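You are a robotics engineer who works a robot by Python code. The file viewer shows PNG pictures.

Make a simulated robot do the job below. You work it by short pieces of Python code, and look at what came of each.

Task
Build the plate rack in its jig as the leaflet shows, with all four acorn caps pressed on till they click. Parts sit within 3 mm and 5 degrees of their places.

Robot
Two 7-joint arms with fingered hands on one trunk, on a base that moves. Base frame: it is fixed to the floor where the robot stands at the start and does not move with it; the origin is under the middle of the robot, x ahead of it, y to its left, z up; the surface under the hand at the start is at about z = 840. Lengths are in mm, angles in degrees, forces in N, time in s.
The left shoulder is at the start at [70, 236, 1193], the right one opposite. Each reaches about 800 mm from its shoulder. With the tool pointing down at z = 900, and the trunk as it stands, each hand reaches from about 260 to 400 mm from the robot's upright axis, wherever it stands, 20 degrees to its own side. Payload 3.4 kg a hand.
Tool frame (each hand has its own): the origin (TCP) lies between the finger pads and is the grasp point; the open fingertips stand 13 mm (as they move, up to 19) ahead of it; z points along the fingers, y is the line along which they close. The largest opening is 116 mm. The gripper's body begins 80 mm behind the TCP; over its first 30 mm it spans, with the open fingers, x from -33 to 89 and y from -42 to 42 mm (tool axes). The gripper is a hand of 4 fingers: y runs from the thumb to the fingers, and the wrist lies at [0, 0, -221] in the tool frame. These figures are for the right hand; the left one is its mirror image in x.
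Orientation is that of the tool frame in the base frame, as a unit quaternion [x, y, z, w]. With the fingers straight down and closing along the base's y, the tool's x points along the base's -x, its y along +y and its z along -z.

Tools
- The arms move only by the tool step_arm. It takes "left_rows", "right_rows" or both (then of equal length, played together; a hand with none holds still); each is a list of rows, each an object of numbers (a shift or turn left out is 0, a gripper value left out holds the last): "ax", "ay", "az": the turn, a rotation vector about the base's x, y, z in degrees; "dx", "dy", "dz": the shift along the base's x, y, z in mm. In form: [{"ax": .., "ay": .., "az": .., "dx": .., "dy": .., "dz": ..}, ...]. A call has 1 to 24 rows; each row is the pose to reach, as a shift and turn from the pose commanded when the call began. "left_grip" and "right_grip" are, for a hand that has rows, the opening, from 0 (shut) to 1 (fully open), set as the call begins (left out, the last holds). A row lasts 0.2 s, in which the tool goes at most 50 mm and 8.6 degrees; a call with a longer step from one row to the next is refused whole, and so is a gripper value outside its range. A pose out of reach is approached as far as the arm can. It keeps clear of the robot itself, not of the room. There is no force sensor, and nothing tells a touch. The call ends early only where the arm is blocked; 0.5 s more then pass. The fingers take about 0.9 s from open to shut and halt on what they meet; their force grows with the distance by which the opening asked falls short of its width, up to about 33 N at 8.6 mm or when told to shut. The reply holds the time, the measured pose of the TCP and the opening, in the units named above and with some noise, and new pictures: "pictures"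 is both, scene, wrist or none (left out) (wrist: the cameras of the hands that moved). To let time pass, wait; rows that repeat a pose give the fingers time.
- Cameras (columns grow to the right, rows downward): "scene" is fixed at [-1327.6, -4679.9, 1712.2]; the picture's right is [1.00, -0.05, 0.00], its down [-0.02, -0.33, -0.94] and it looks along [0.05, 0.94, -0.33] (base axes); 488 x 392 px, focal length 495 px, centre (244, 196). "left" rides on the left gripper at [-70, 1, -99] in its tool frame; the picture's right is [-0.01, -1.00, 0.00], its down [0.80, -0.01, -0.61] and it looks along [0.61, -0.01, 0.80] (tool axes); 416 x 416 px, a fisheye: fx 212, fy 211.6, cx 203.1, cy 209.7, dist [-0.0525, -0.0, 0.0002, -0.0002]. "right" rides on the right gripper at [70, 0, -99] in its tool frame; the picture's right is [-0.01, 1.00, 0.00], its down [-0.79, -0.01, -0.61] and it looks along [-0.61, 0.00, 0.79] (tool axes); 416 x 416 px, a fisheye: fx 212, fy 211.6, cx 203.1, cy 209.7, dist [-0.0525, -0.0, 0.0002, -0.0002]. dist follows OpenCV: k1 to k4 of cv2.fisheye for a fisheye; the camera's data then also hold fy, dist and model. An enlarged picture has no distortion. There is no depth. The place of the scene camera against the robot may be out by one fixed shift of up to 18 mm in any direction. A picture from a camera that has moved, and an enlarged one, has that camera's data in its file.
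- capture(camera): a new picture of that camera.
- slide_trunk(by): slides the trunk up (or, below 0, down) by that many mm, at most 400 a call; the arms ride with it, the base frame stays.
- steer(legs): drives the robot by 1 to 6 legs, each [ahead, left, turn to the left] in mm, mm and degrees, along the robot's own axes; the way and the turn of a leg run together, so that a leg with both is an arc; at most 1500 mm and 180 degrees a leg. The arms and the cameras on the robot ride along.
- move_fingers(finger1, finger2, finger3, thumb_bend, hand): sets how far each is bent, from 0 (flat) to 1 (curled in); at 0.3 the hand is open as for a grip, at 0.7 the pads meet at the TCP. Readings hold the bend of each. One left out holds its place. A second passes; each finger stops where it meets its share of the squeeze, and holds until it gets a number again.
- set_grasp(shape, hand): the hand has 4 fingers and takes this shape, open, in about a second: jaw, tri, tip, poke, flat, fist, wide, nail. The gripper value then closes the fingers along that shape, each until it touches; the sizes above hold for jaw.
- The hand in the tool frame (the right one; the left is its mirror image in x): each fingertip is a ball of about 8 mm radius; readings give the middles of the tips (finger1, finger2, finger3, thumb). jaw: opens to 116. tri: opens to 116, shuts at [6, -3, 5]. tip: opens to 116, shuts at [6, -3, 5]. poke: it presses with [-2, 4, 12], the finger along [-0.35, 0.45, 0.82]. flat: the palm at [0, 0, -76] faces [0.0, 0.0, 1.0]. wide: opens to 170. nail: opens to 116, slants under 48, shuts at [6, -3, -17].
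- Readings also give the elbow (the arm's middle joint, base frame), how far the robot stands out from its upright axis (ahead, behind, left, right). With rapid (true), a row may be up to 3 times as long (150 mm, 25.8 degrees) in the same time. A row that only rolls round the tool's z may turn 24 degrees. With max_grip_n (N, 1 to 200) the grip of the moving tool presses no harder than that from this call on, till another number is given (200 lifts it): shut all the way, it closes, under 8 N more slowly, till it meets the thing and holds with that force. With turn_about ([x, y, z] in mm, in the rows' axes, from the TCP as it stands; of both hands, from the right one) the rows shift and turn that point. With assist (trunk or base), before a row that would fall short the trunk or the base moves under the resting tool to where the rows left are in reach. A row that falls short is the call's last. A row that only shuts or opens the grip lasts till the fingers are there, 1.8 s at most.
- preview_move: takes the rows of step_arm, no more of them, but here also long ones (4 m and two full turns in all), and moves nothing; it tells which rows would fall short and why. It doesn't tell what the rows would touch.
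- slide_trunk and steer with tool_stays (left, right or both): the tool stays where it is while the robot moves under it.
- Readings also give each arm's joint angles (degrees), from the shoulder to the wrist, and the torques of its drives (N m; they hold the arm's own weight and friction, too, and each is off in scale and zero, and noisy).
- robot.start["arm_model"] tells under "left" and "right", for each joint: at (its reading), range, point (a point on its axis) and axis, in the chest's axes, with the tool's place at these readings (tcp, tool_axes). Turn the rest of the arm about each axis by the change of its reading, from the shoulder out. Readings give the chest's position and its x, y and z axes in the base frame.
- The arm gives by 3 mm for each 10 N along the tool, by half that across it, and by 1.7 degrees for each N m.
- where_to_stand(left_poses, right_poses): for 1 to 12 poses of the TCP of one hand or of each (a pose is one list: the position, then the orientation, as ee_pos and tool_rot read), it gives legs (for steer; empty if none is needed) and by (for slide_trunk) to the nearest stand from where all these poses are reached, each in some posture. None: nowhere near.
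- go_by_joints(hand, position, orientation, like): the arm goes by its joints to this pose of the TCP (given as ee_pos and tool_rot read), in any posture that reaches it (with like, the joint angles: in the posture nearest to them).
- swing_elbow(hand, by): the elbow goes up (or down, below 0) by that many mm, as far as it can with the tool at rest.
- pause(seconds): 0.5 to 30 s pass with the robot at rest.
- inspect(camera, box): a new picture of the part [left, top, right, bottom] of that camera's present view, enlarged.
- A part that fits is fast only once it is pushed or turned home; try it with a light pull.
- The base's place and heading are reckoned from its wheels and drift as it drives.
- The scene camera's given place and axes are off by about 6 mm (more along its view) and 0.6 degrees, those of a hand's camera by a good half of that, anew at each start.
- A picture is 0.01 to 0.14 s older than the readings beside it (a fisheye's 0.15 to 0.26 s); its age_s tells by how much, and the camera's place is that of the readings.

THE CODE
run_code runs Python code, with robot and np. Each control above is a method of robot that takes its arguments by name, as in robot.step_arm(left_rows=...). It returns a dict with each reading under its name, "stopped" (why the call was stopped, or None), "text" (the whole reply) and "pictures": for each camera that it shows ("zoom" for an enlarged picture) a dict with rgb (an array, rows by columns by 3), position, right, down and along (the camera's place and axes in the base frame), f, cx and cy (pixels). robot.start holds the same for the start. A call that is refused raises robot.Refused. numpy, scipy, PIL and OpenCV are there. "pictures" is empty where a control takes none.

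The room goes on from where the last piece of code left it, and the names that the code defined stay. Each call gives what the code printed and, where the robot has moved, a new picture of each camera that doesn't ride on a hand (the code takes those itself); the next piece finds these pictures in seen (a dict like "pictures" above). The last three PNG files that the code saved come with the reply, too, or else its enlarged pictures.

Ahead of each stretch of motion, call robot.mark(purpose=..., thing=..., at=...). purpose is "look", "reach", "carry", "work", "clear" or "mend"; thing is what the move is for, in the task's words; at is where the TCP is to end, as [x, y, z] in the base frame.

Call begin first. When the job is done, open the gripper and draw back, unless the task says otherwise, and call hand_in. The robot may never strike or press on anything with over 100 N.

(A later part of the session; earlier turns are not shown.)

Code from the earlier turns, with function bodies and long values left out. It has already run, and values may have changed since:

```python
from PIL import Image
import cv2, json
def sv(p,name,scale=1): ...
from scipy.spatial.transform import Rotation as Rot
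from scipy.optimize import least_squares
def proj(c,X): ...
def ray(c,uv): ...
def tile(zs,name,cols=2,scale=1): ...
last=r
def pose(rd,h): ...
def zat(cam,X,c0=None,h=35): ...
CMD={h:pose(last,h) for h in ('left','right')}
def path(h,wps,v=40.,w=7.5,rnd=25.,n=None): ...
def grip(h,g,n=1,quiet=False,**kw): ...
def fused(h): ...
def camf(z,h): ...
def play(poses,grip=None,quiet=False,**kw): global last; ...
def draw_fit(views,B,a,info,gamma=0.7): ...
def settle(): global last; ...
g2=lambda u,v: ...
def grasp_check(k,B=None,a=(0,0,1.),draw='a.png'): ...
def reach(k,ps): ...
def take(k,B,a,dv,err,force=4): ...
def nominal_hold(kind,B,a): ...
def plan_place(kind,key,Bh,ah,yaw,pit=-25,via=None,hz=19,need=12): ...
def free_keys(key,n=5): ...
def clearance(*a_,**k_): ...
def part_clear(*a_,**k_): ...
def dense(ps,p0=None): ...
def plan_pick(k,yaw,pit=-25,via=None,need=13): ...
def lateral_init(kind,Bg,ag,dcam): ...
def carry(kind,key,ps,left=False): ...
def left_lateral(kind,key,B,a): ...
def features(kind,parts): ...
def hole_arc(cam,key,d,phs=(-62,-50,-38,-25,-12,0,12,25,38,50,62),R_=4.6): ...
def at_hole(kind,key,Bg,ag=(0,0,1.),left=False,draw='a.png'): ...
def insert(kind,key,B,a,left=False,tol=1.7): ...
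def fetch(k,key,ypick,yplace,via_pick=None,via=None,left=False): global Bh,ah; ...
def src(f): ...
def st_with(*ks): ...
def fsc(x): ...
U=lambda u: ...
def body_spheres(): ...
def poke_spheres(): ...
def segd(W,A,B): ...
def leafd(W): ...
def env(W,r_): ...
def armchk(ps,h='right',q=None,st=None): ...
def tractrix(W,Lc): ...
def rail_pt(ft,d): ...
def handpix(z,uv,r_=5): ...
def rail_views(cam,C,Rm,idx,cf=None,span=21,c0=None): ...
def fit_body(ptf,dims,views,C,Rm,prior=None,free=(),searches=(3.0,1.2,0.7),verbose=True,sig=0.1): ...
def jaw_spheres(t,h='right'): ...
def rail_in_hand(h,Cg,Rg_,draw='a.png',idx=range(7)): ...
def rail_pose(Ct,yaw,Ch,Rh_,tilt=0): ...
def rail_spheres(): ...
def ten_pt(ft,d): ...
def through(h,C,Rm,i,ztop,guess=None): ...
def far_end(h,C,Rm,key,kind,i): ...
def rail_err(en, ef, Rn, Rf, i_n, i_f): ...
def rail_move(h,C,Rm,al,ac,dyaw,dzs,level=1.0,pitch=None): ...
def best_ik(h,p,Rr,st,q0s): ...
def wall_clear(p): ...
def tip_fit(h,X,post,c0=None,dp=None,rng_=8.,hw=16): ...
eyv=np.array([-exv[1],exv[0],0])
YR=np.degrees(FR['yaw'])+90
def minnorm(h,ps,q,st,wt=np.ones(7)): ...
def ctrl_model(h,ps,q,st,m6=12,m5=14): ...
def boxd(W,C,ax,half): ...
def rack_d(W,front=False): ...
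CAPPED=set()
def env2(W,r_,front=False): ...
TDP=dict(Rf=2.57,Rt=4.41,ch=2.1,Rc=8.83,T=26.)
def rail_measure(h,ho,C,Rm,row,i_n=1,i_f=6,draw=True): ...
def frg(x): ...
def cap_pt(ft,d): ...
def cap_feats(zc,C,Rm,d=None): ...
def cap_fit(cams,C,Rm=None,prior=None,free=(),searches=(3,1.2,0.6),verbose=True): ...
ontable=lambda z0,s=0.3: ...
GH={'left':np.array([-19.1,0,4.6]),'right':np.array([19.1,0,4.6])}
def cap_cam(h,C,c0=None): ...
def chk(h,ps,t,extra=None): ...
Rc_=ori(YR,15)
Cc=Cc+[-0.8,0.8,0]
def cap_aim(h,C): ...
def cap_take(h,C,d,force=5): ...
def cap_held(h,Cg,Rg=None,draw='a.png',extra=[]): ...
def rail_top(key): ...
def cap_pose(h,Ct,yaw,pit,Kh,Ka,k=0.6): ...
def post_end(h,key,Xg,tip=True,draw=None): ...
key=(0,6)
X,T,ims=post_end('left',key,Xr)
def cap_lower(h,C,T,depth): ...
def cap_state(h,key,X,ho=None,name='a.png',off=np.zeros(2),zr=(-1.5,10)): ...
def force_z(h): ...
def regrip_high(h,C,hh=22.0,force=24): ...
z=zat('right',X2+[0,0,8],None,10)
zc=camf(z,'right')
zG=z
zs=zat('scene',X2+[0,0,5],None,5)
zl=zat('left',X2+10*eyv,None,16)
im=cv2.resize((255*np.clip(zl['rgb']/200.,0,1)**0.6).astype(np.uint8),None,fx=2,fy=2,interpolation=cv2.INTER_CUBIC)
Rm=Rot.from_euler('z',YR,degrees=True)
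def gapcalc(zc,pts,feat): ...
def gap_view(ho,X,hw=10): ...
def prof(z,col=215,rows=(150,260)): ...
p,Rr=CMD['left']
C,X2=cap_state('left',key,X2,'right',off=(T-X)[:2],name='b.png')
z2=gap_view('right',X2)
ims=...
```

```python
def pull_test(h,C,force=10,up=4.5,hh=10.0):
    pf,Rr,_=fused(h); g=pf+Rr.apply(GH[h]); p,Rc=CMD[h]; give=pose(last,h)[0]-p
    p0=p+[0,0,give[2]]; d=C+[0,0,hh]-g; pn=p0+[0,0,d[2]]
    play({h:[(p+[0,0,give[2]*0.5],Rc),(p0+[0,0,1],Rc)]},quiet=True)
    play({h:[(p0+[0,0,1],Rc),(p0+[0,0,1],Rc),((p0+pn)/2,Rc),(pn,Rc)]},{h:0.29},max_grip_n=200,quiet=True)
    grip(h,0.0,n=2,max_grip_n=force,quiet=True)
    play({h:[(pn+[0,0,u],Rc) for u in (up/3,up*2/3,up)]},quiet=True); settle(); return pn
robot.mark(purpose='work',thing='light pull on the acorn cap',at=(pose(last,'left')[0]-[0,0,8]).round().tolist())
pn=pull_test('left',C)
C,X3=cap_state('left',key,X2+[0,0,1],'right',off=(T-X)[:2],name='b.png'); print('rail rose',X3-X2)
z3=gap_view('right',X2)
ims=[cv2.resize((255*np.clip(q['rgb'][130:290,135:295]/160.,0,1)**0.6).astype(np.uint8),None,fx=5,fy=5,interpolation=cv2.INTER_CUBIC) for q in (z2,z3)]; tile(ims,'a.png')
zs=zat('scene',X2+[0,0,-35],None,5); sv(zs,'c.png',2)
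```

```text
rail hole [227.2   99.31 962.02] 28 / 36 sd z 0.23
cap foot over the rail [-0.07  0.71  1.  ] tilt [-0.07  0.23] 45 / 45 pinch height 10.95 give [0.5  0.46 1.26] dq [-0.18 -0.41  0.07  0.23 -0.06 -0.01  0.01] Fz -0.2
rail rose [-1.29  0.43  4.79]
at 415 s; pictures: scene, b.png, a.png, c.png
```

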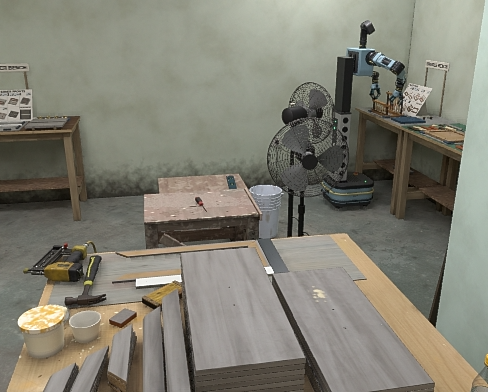

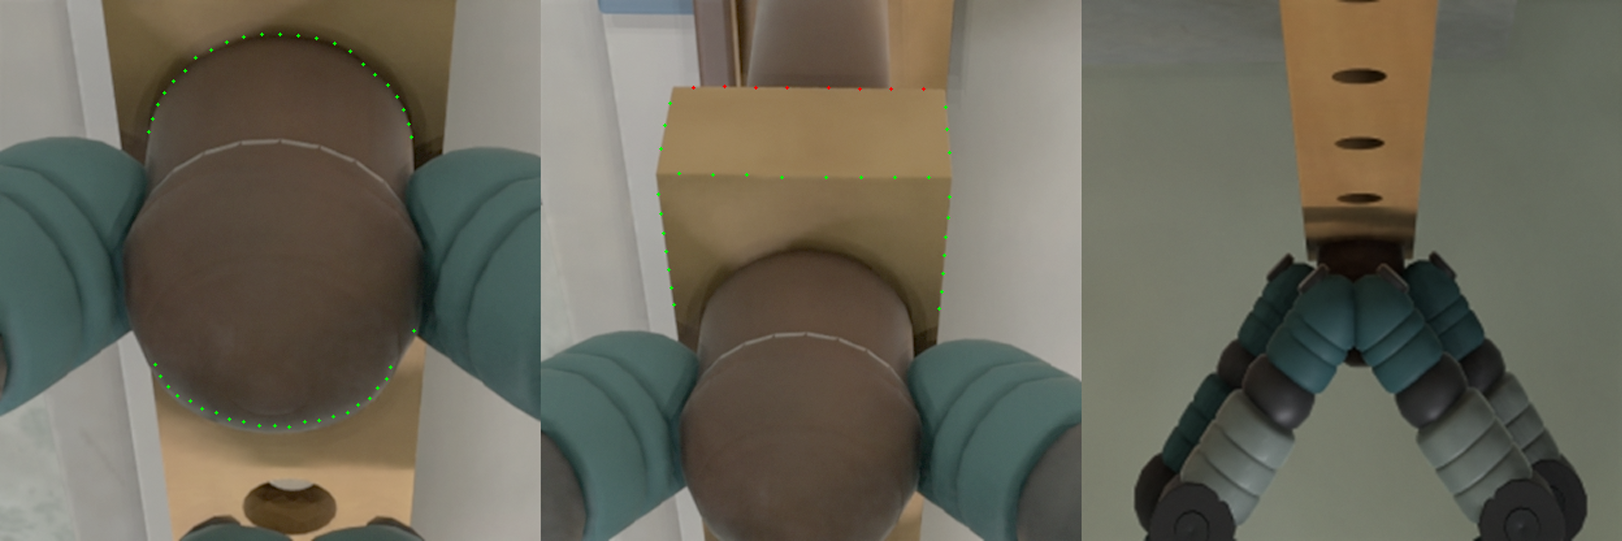

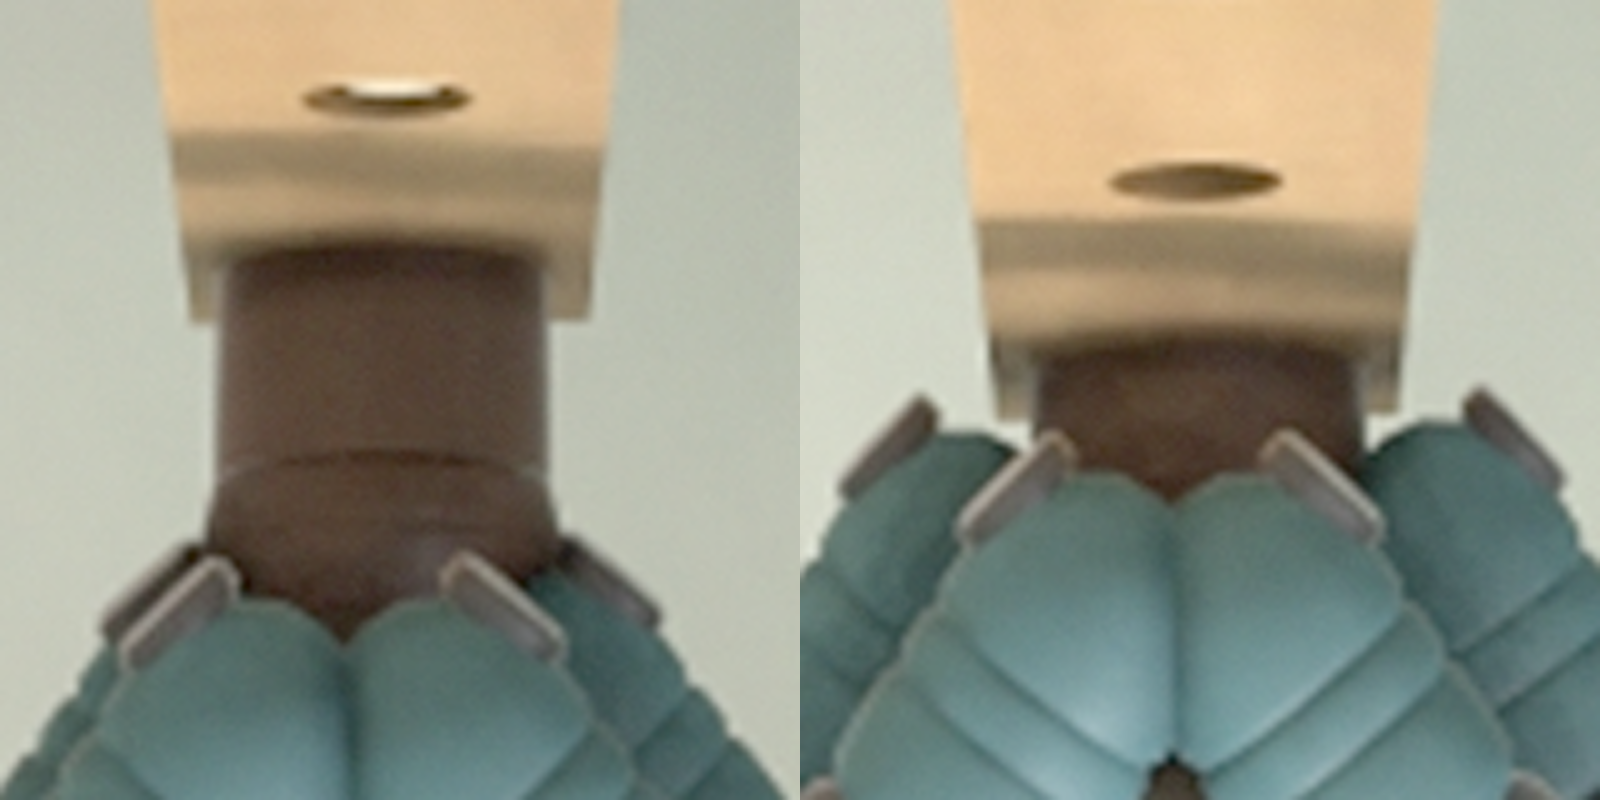

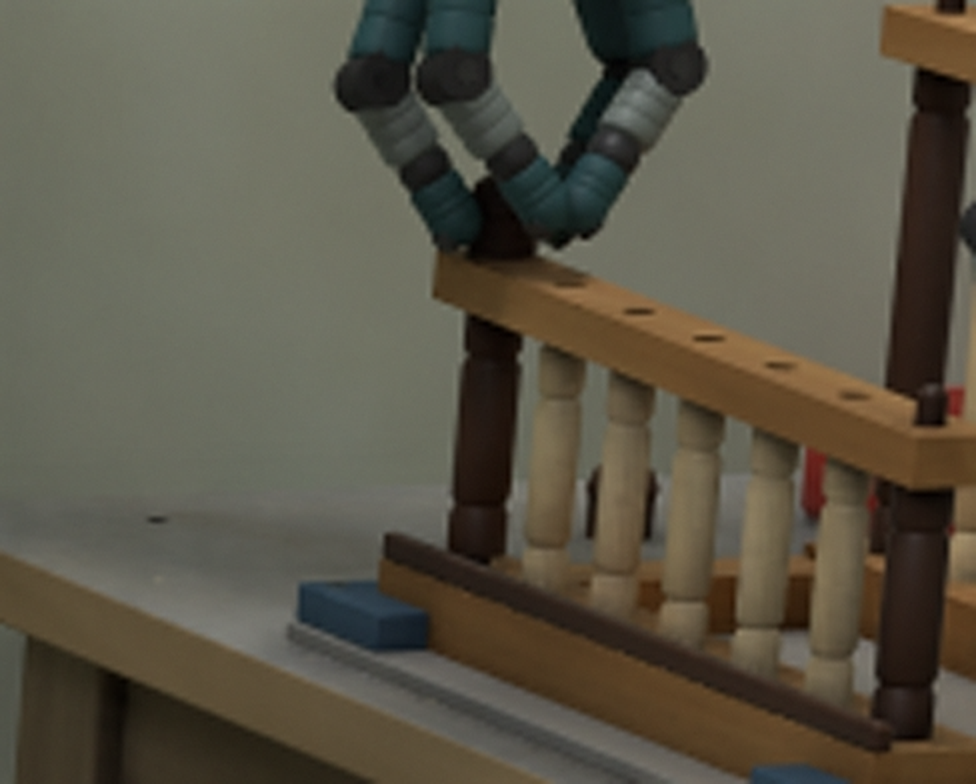

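```python
def set_back(h,pn,extra=2.5):
    p,Rc=CMD[h]; play({h:[((p+pn)/2,Rc),(pn,Rc),(pn-[0,0,extra],Rc)]},quiet=True)
def cap_leave(h,up=40):
    p,Rc=CMD[h]; robot.mark(purpose='clear',thing='acorn cap',at=(p+[0,0,up]).round().tolist())
    play({h:[(p+[0,0,1.5],Rc),(p+[0,0,3],Rc),(p+[0,0,12],Rc),(p+[0,0,28],Rc),(p+[0,0,up],Rc)]},{h:0.33},max_grip_n=200,quiet=True)
set_back('left',pn,3.0); cap_leave('left'); CAPPED.add((0,6)); settle()
z4=gap_view('right',X2)
ims=[cv2.resize((255*np.clip(q['rgb'][30:330,65:365]/160.,0,1)**0.6).astype(np.uint8),None,fx=2.6,fy=2.6,interpolation=cv2.INTER_CUBIC) for q in (z2,z4)]; tile(ims,'b.png')
C_,X4=cap_state('left',key,X2,'right',off=(T-X)[:2],name='c.png'); print('rail height against before',X4-X2)
if abs(X4[2]-X2[2])<1.6:
    Cc=Cc+[2.5,0.8,0]; Pg=Cc+[0,0,9]-Rc_.apply(GH['left'])
    ps=path('left',[((255,190,1005),Rc_),(Pg+[-20,-10,60],Rc_),(Pg+[0,0,27],Rc_)],v=38,rnd=45); m=chk('left',ps,27)
    assert min(m.values())>12
    robot.mark(purpose='reach',thing='acorn cap',at=Pg.round().tolist())
    r=play({'left':ps}); settle(); print('elbow',wall_clear(np.array(r['left_elbow'])))
    Cc,d=cap_aim('left',Cc)
```

```text
rail hole [227.75  99.18 956.62] 34 / 34 sd z 0.31
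cap foot over the rail [-0.03  0.15  2.11] tilt [-0.43 -0.8 ] 58 / 58 pinch height 48.20 give [-0.1  -1.04  0.96] dq [-0.36 -0.63 -0.07 -0.05 -0.04 -0.02  0.02] Fz 0.6
rail height against before [-0.74  0.3  -0.62]
10 rows (np.float64(36.1), np.float64(0.1)) {'wall': 65.5, 'leaf': 114.8, 'rack': 19.7, 'tray': 29.9} elbow 89 | every row is in reach
t 420.0 stopped None
left [344.9 300.  885.6] ypr [98.35 15.07  0.04] w 38.4 q [29.0, 48.0, -40.0, 59.0, -105.0, 70.0, -7.0] elbow [60.6, 284.4, 1221.9]
  meas-cmd [ 2.71  2.28 -0.39] [-0.08  0.03  0.16] tips [[-19.5, 27.6, 4.5], [18.6, 26.8, 5.4], [18.8, -27.8, 5.6], [-18.2, -26.6, 5.2]]
elbow 158.48316
cap [340.88 314.14 839.71] tilt [ 0.06 -0.01] 58 / 58 base pts 23 {} sd [0.04 0.11 0.16] [0.11 0.1 ]
to go [ -1.92  -2.84 -27.95]
at 420 s; pictures: scene, b.png, c.png, a.png
```

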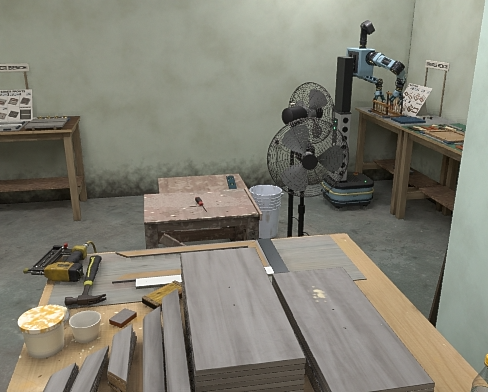

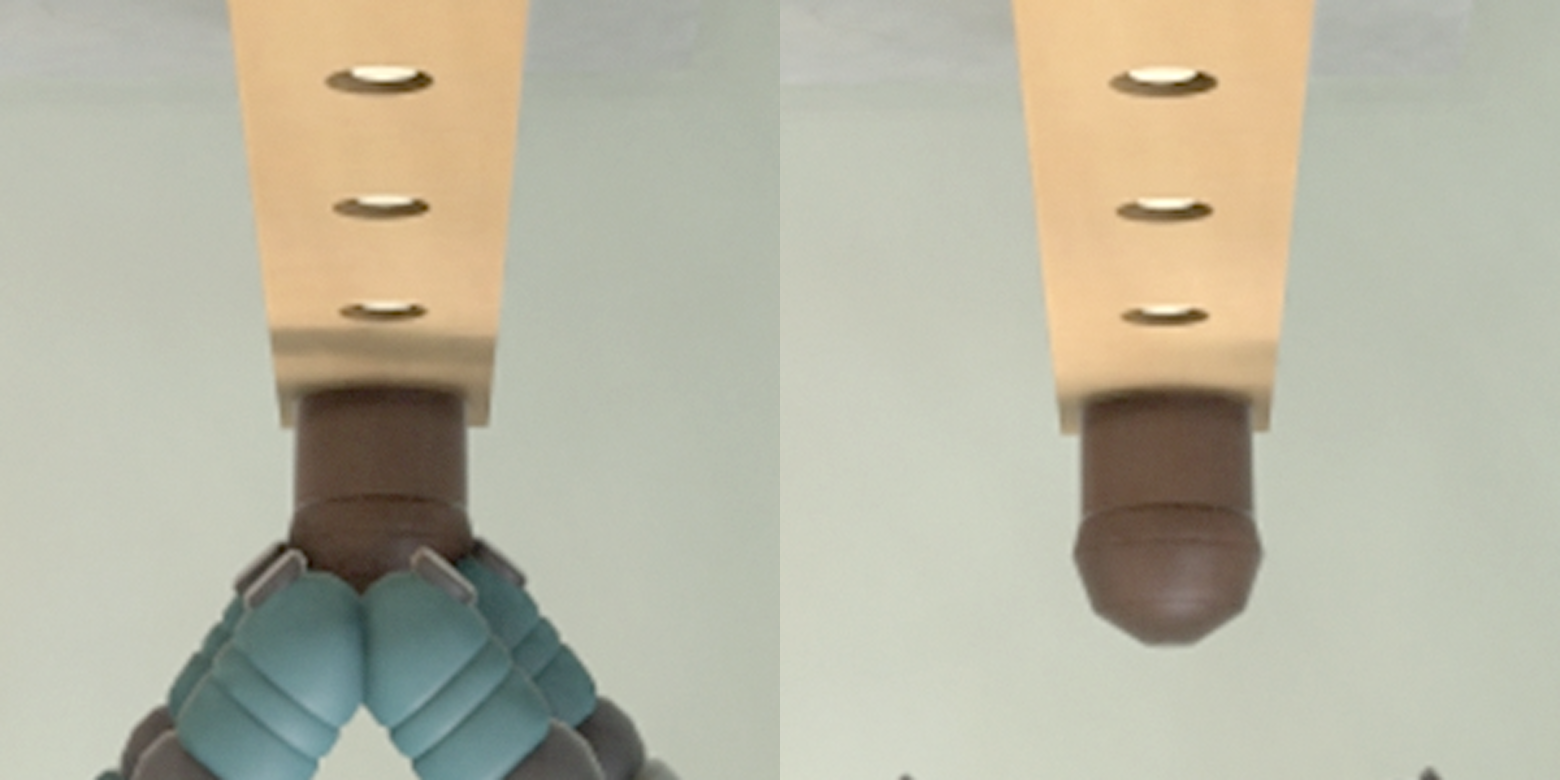

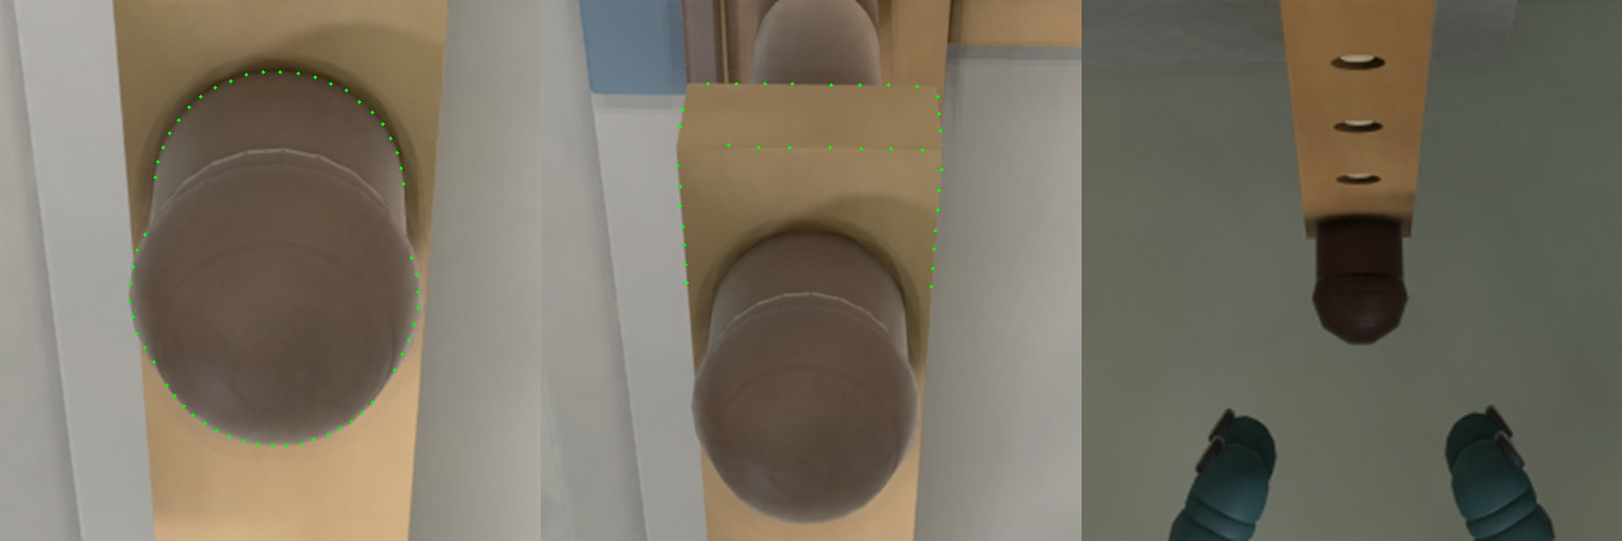

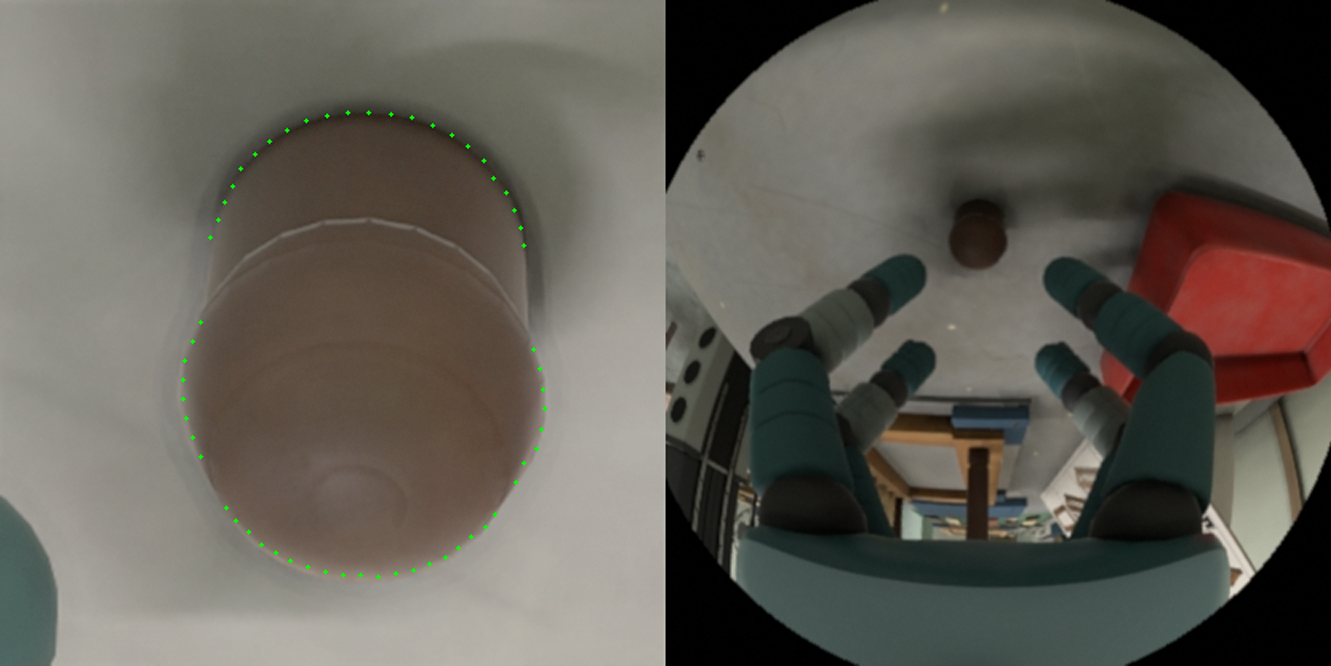

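```python
Xq,_,ims=post_end('right',(0,0),rail_top((0,0))+[-1,1,0],tip=False)
z=zat('right',Xq+[0,0,5],None,14); zc=camf(z,'right')
D=dict(TDP); F=[('f',ph) for ph in range(0,360,15)]+[('t',ph) for ph in range(200,360,12)]
for h0 in (11.4,12.5):
    V=[(z,zc,F)]; Tq,_,info=fit_body(ten_pt,D,V,Xq+[0,0,h0],Rot.identity(),prior=lambda C_,R_:np.r_[(C_-Xq)@eyv/0.2,R_.as_rotvec()*500],searches=(1.2,0.6,0.4),verbose=False,sig=0.08); print(Tq-Xq,info['inl'],info['n'])
tile(ims+draw_fit(V,None,None,info,gamma=0.5),'a.png',scale=2)
zl=zat('right',np.array([536,-110,925.]),None,22); sv(zl,'b.png',2.5)
```

```text
rail hole [ 268.2  -186.01  957.82] 36 / 36 sd z 0.25
[-0.11 -0.02 11.24] 33 37
[-0.11 -0.02 11.24] 33 37
at 420 s; pictures: a.png, b.png
```

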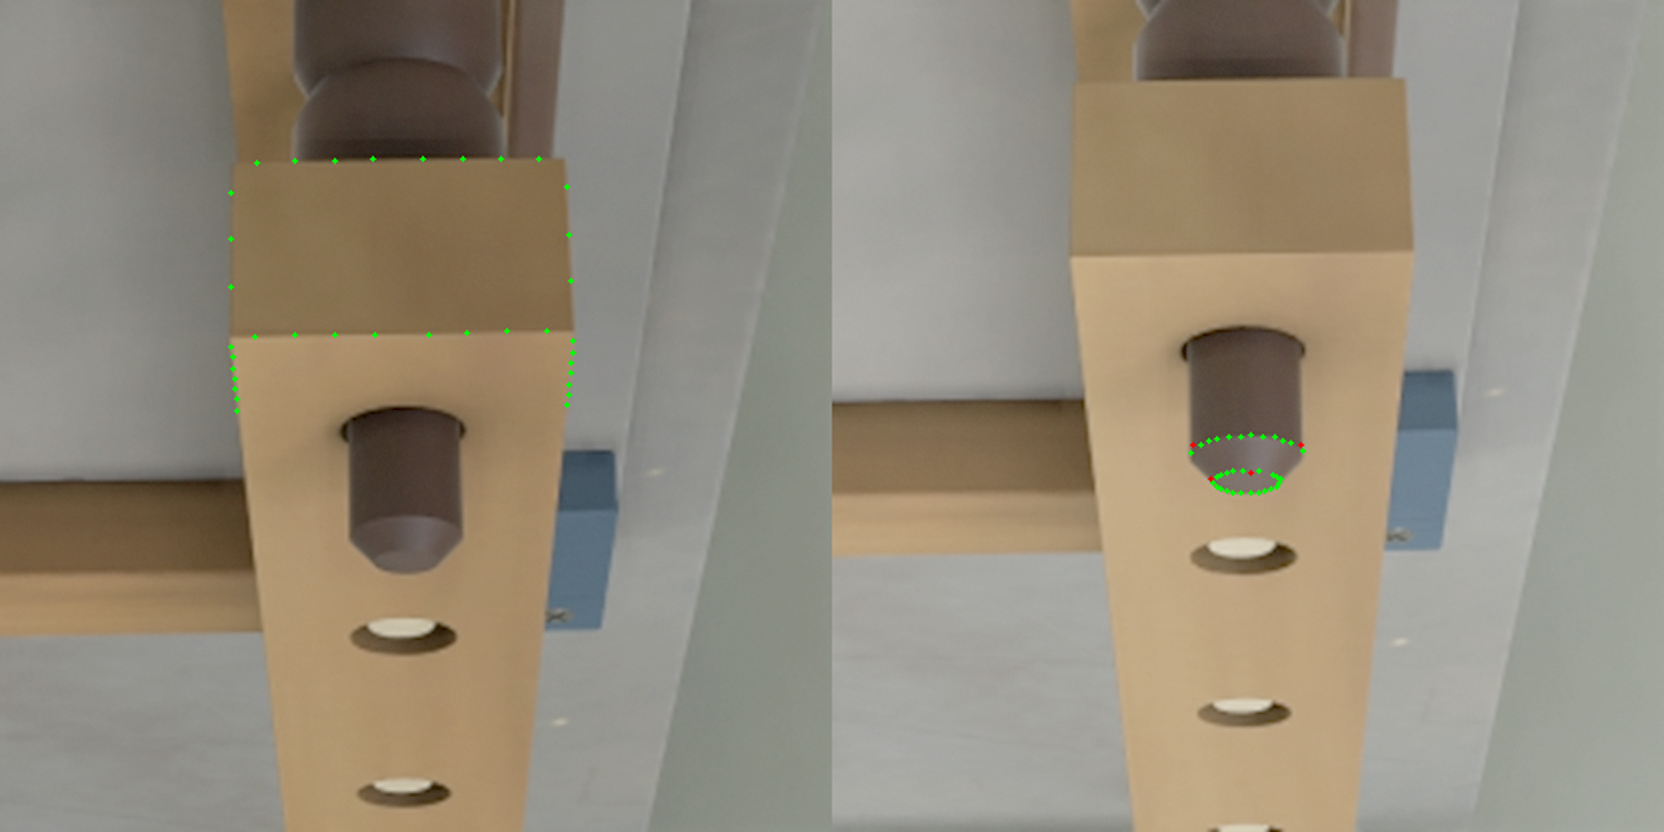

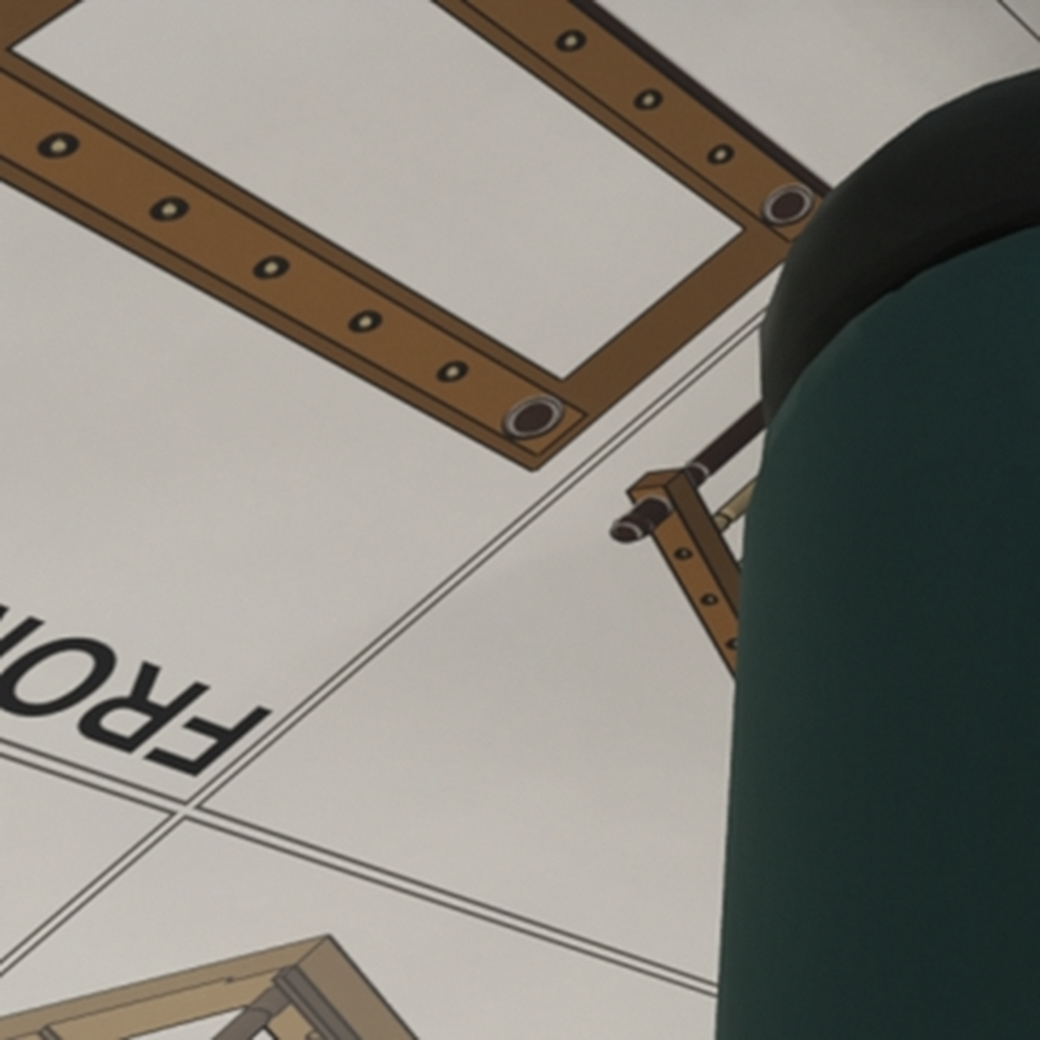

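```python
C,Rm,Kh,Ka=cap_take('left',Cc,d)
key=(1,6); Xr=rail_top(key)+[0.5,1.2,-0.7]
Pe,Re=cap_pose('left',Xr+[0,0,11.4+19],YR,15,Kh,Ka)
ps=path('left',[((355,215,985),Re),(Pe+[-6,50,10],Re),(Pe+[0,0,6],Re),(Pe,Re)],v=36,rnd=40); m=chk('left',ps,17)
assert min(m.values())>12
robot.mark(purpose='carry',thing='acorn cap',at=(Pe-[0,0,30]).round().tolist())
r=play({'left':ps}); settle(); print('elbow',wall_clear(np.array(r['left_elbow'])))
pf,Rr,_=fused('left'); C,Rm,Kh,Ka=cap_held('left',pf+Rr.apply(Kh),draw='b.png')
X,T,ims=post_end('left',key,Xr); zr=zat('right',X+[0,0,15],None,16); tile(ims+[zr],'c.png',cols=3,scale=1.3); print('cap foot from the tip',C-T)
```

```text
cap [340.26 314.17 841.61] tilt [ 0.04 -0.02] 56 / 56 base pts 23 {} sd [0.04 0.1  0.11] [0.11 0.1 ]
to go [ 1.34  2.42 -0.16]
away 2.2051611776684017 side -1.6745582414591396
t 425.4 stopped None
left [340.5 297.4 887.5] ypr [98.33 14.92 -0.14] w 11.5 q [28.0, 49.0, -41.0, 61.0, -104.0, 70.0, -6.0] elbow [60.0, 286.1, 1220.6]
  meas-cmd [-1.12  0.09 -0.37] [ 0.09 -0.12  0.18] tips [[-19.3, 18.2, 3.6], [19.6, 6.3, 4.1], [18.7, -7.0, 4.4], [-19.5, -15.9, 3.7]]
cap [338.96 314.29 868.99] tilt [0.66 1.  ] 47 / 47 base pts 23 {} sd [0.05 0.12 0.28] [1.11 0.34]
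held: pinch height 8.87 away 0.25 side 0.17; tilt away 0.9 side -0.9
11 rows (np.float64(33.3), np.float64(0.2)) {'wall': 75.8, 'leaf': 116.7, 'rack': 19.0, 'tray': 43.3} elbow 131 | every row is in reach
t 428.5 stopped None
left [ 367.9   99.9 1082.8] ypr [98.05 14.29 -0.38] w 10.1 q [38.0, 48.0, -42.0, 106.0, -109.0, 93.0, 41.0] elbow [88.2, 289.6, 1244.3]
  meas-cmd [-1.02 -1.58  2.55] [ 0.2   0.21 -0.04] tips [[-19.4, 17.3, 4.4], [19.6, 6.3, 4.1], [18.7, -7.0, 4.4], [-19.0, -16.1, 5.0]]
elbow 157.16052
cap [ 366.49  117.61 1063.27] tilt [ 0.52 -0.1 ] 46 / 46 base pts 23 {} sd [0.05 0.14 0.41] [1.71 0.36]
held: pinch height 9.22 away -0.47 side -0.15; tilt away -0.2 side -0.9
rail hole [ 365.02  117.58 1032.57] 36 / 36 sd z 0.28
post tip [ 365.31  117.96 1043.99] from the hole [0.29 0.38] 48 / 48
cap foot from the tip [ 1.18 -0.35 19.29]
at 429 s; pictures: scene, a.png, b.png, c.png
```

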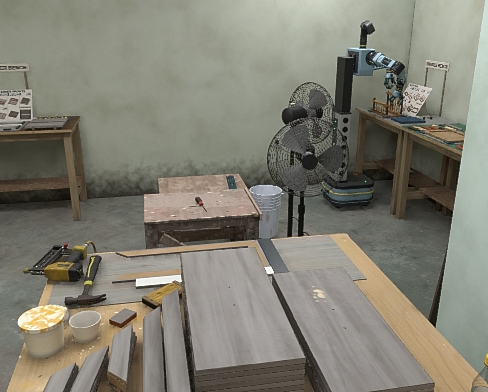

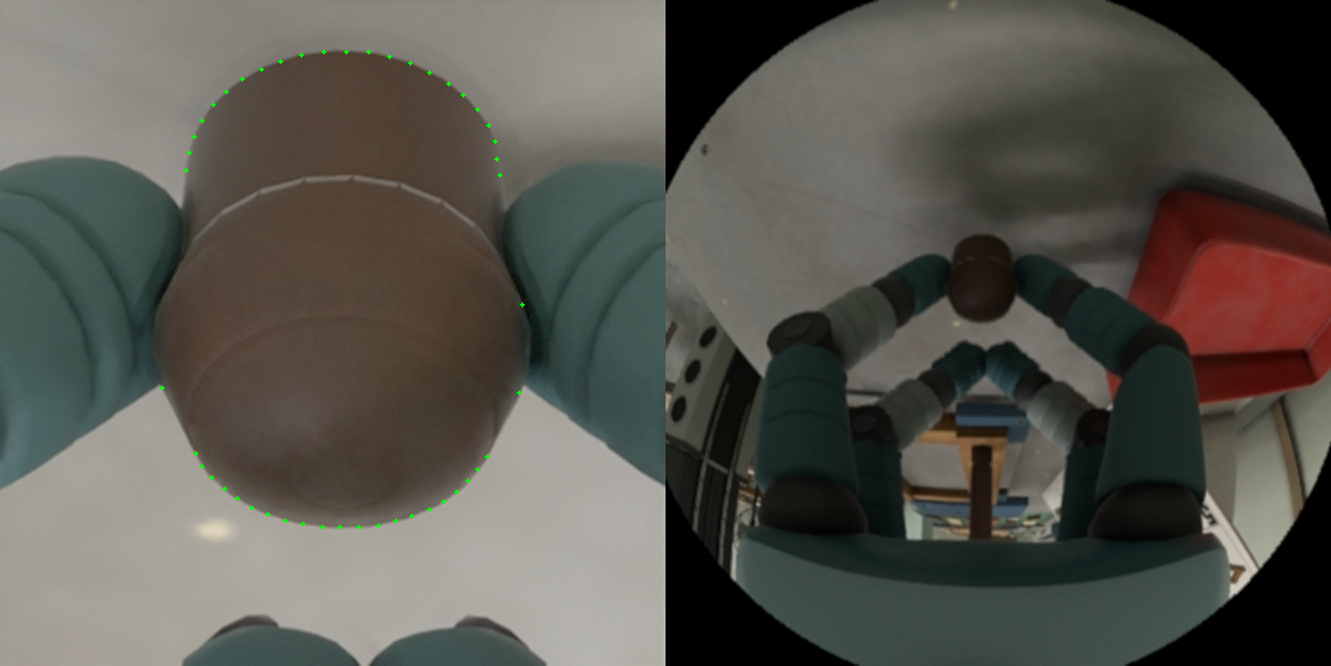

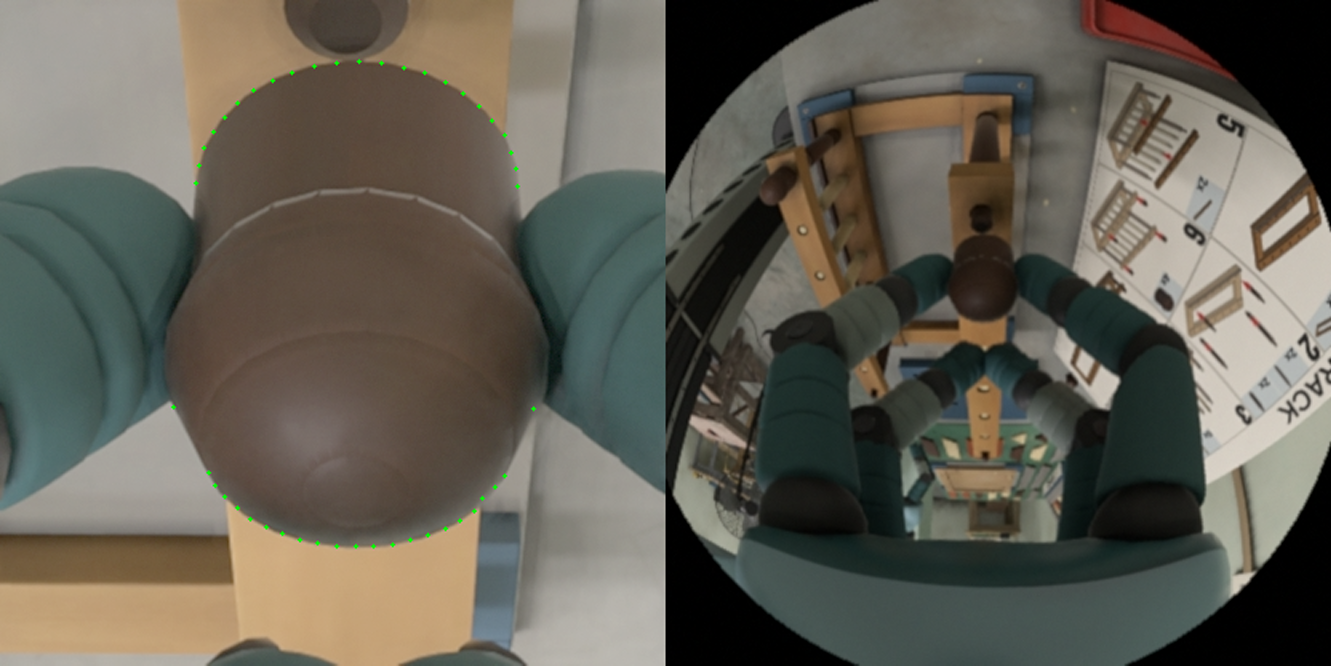

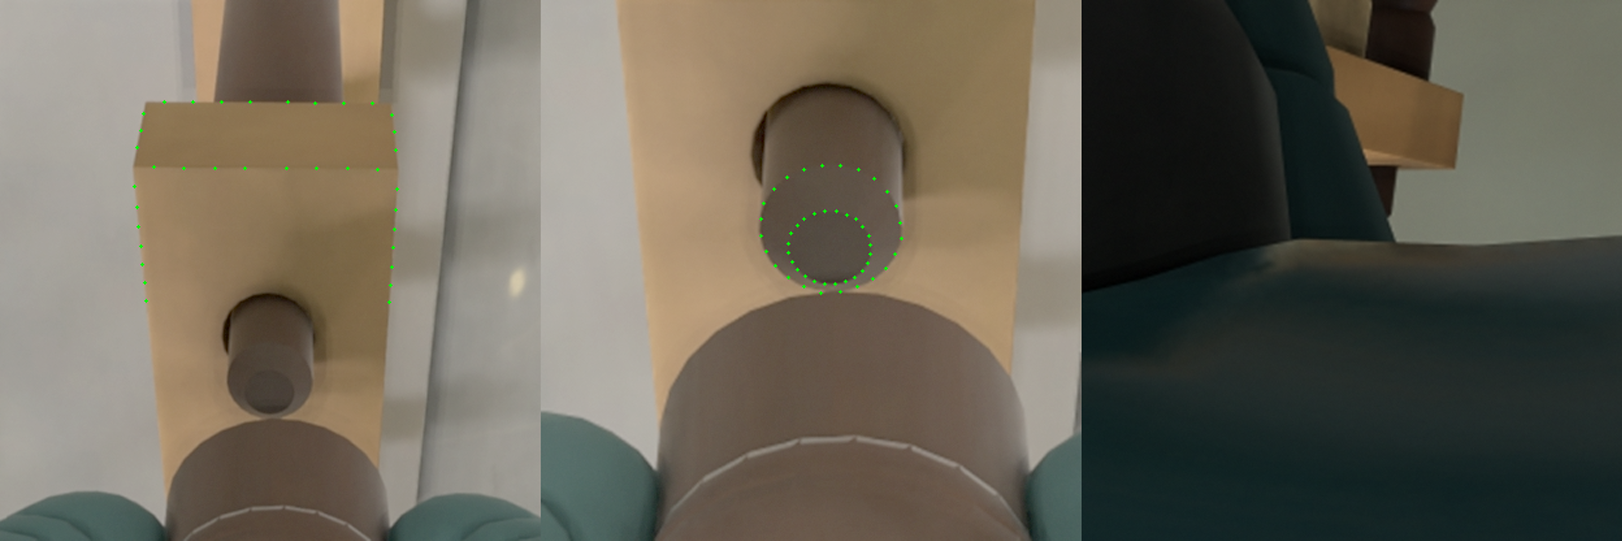

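```python
tq=np.array(last['left_joint torques']); toff=(T-X)[:2]
robot.mark(purpose='work',thing='acorn cap onto its post',at=(CMD['left'][0]-[0,0,30]).round().tolist())
Cg=cap_lower('left',C,T,8); C,X2=cap_state('left',key,X,None,off=toff,name='b.png')
SL_=[]
def slit():
    z=zat('right',X+[4,0,3],None,10); SL_.append(cv2.resize((255*np.clip(z['rgb'][148:268,148:268]/150.,0,1)**0.6).astype(np.uint8),None,fx=4,fy=4,interpolation=cv2.INTER_CUBIC))
slit()
if C[2]-X2[2]<6:
    regrip_high('left',C); settle(); C,X2=cap_state('left',key,X,None,off=toff,name='c.png'); slit()
tile(SL_,'a.png',cols=3)
```

```text
rail hole [ 365.85  118.58 1032.02] 35 / 36 sd z 0.23
cap foot over the rail [0.67 0.99 3.49] tilt [ 0.39 -0.03] 47 / 47 pinch height 8.34 give [0.36 0.37 0.24] dq [-0.2  -0.71 -0.64 -0.27 -0.1   0.08  0.01] Fz 1.1
rail hole [ 366.95  118.25 1031.68] 34 / 34 sd z 0.26
cap foot over the rail [0.75 0.86 2.96] tilt [-0.8   0.73] 41 / 41 pinch height 22.50 give [ 1.16 -1.1  -1.16] dq [ 0.38 -0.44 -0.2  -0.17 -0.08  0.07  0.  ] Fz -0.3
at 435 s; pictures: scene, b.png, c.png, a.png
```

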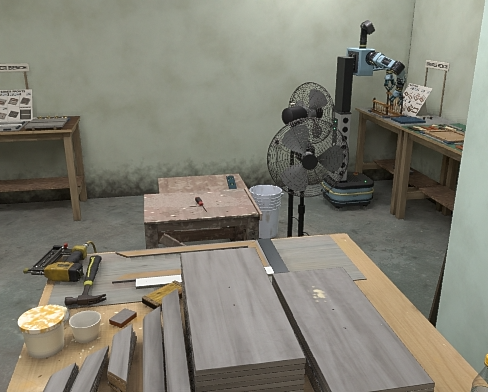

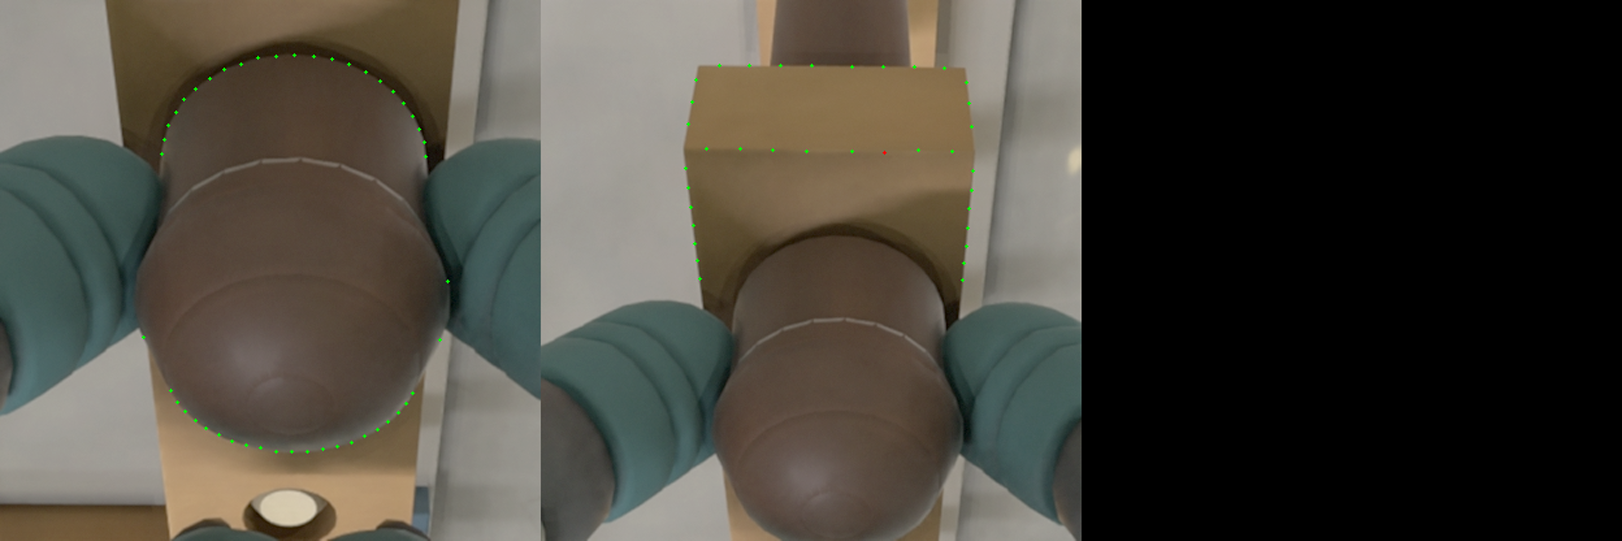

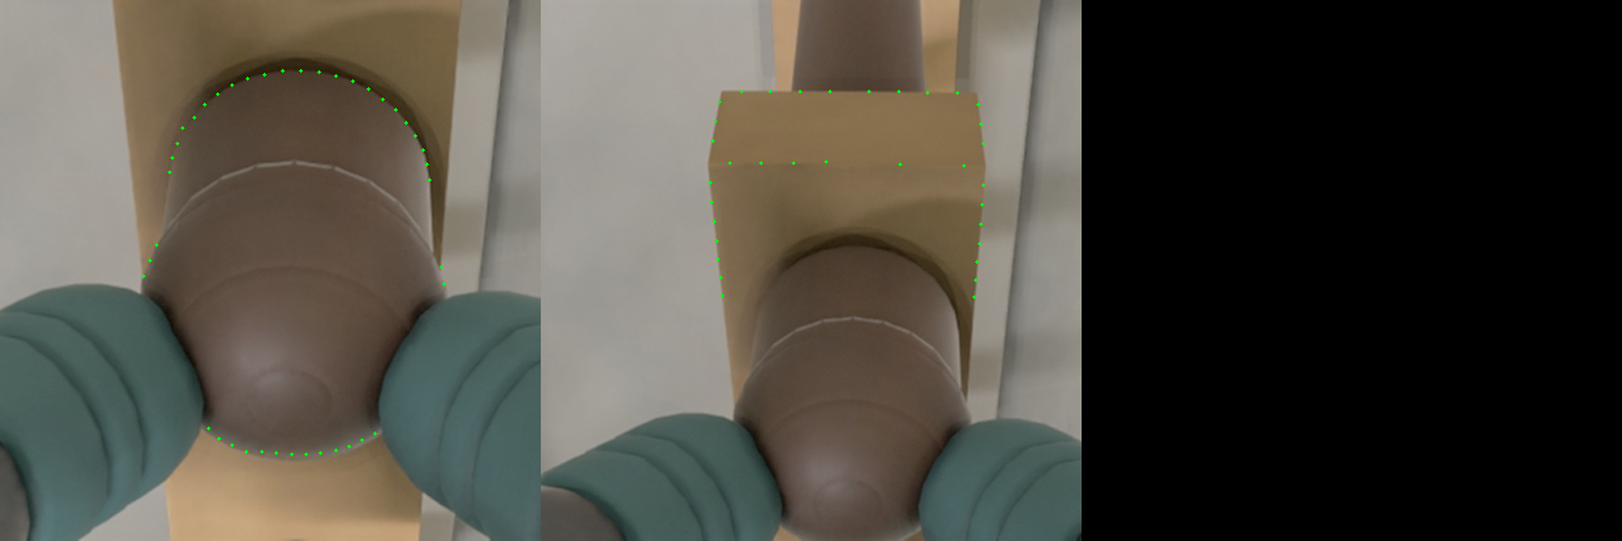

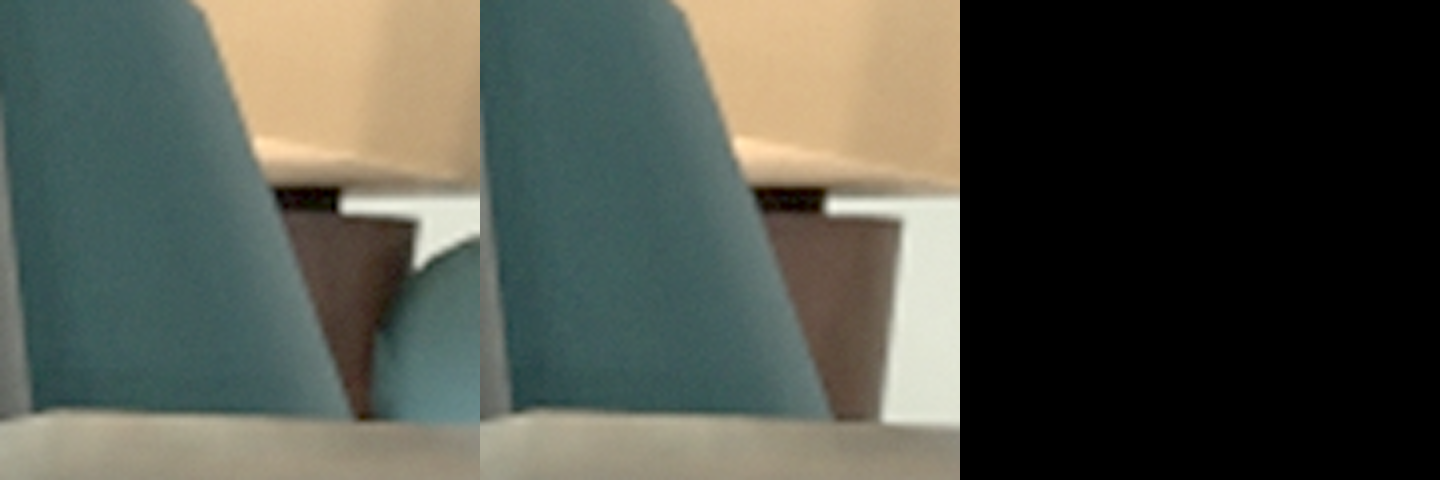

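```python
p,Rr=CMD['left']; pz1=p.copy(); done=0
for dd in (5,10,16):
    play({'left':[(p-[0,0,(done+dd)/2],Rr),(p-[0,0,dd],Rr)]},quiet=True); settle(); done=dd; slit(); print(dd,'Fz %.1f'%force_z('left'),pose(last,'left')[0]-CMD['left'][0],last['left_fingertips'])
C,X2=cap_state('left',key,X,None,off=toff,name='b.png')
tile(SL_[1:],'a.png',cols=4)
```

```text
5 Fz 7.9 [ 2.06 -0.4   3.34] [[-19.1, 15.2, 4.3], [18.7, 4.9, 2.7], [19.4, -5.5, 4.6], [-20.1, -12.1, 3.1]]
10 Fz 15.7 [ 1.36 -1.1   6.94] [[-19.1, 15.2, 4.3], [18.7, 4.9, 2.7], [19.4, -5.5, 4.6], [-20.1, -12.1, 3.1]]
16 Fz 27.1 [ 0.76 -1.6  12.44] [[-19.1, 15.2, 4.3], [18.7, 4.9, 2.7], [19.4, -5.5, 4.6], [-17.9, -11.5, 2.5]]
rail hole [ 366.94  118.49 1032.42] 34 / 36 sd z 0.26
cap foot over the rail [-0.25  1.2   2.55] tilt [-0.32  0.64] 39 / 39 pinch height 19.99 give [ 0.76 -1.6  12.44] dq [-10.33   0.07  -8.36  -4.93  -0.97   0.62  -0.05] Fz 27.1
at 439 s; pictures: scene, b.png, a.png
```

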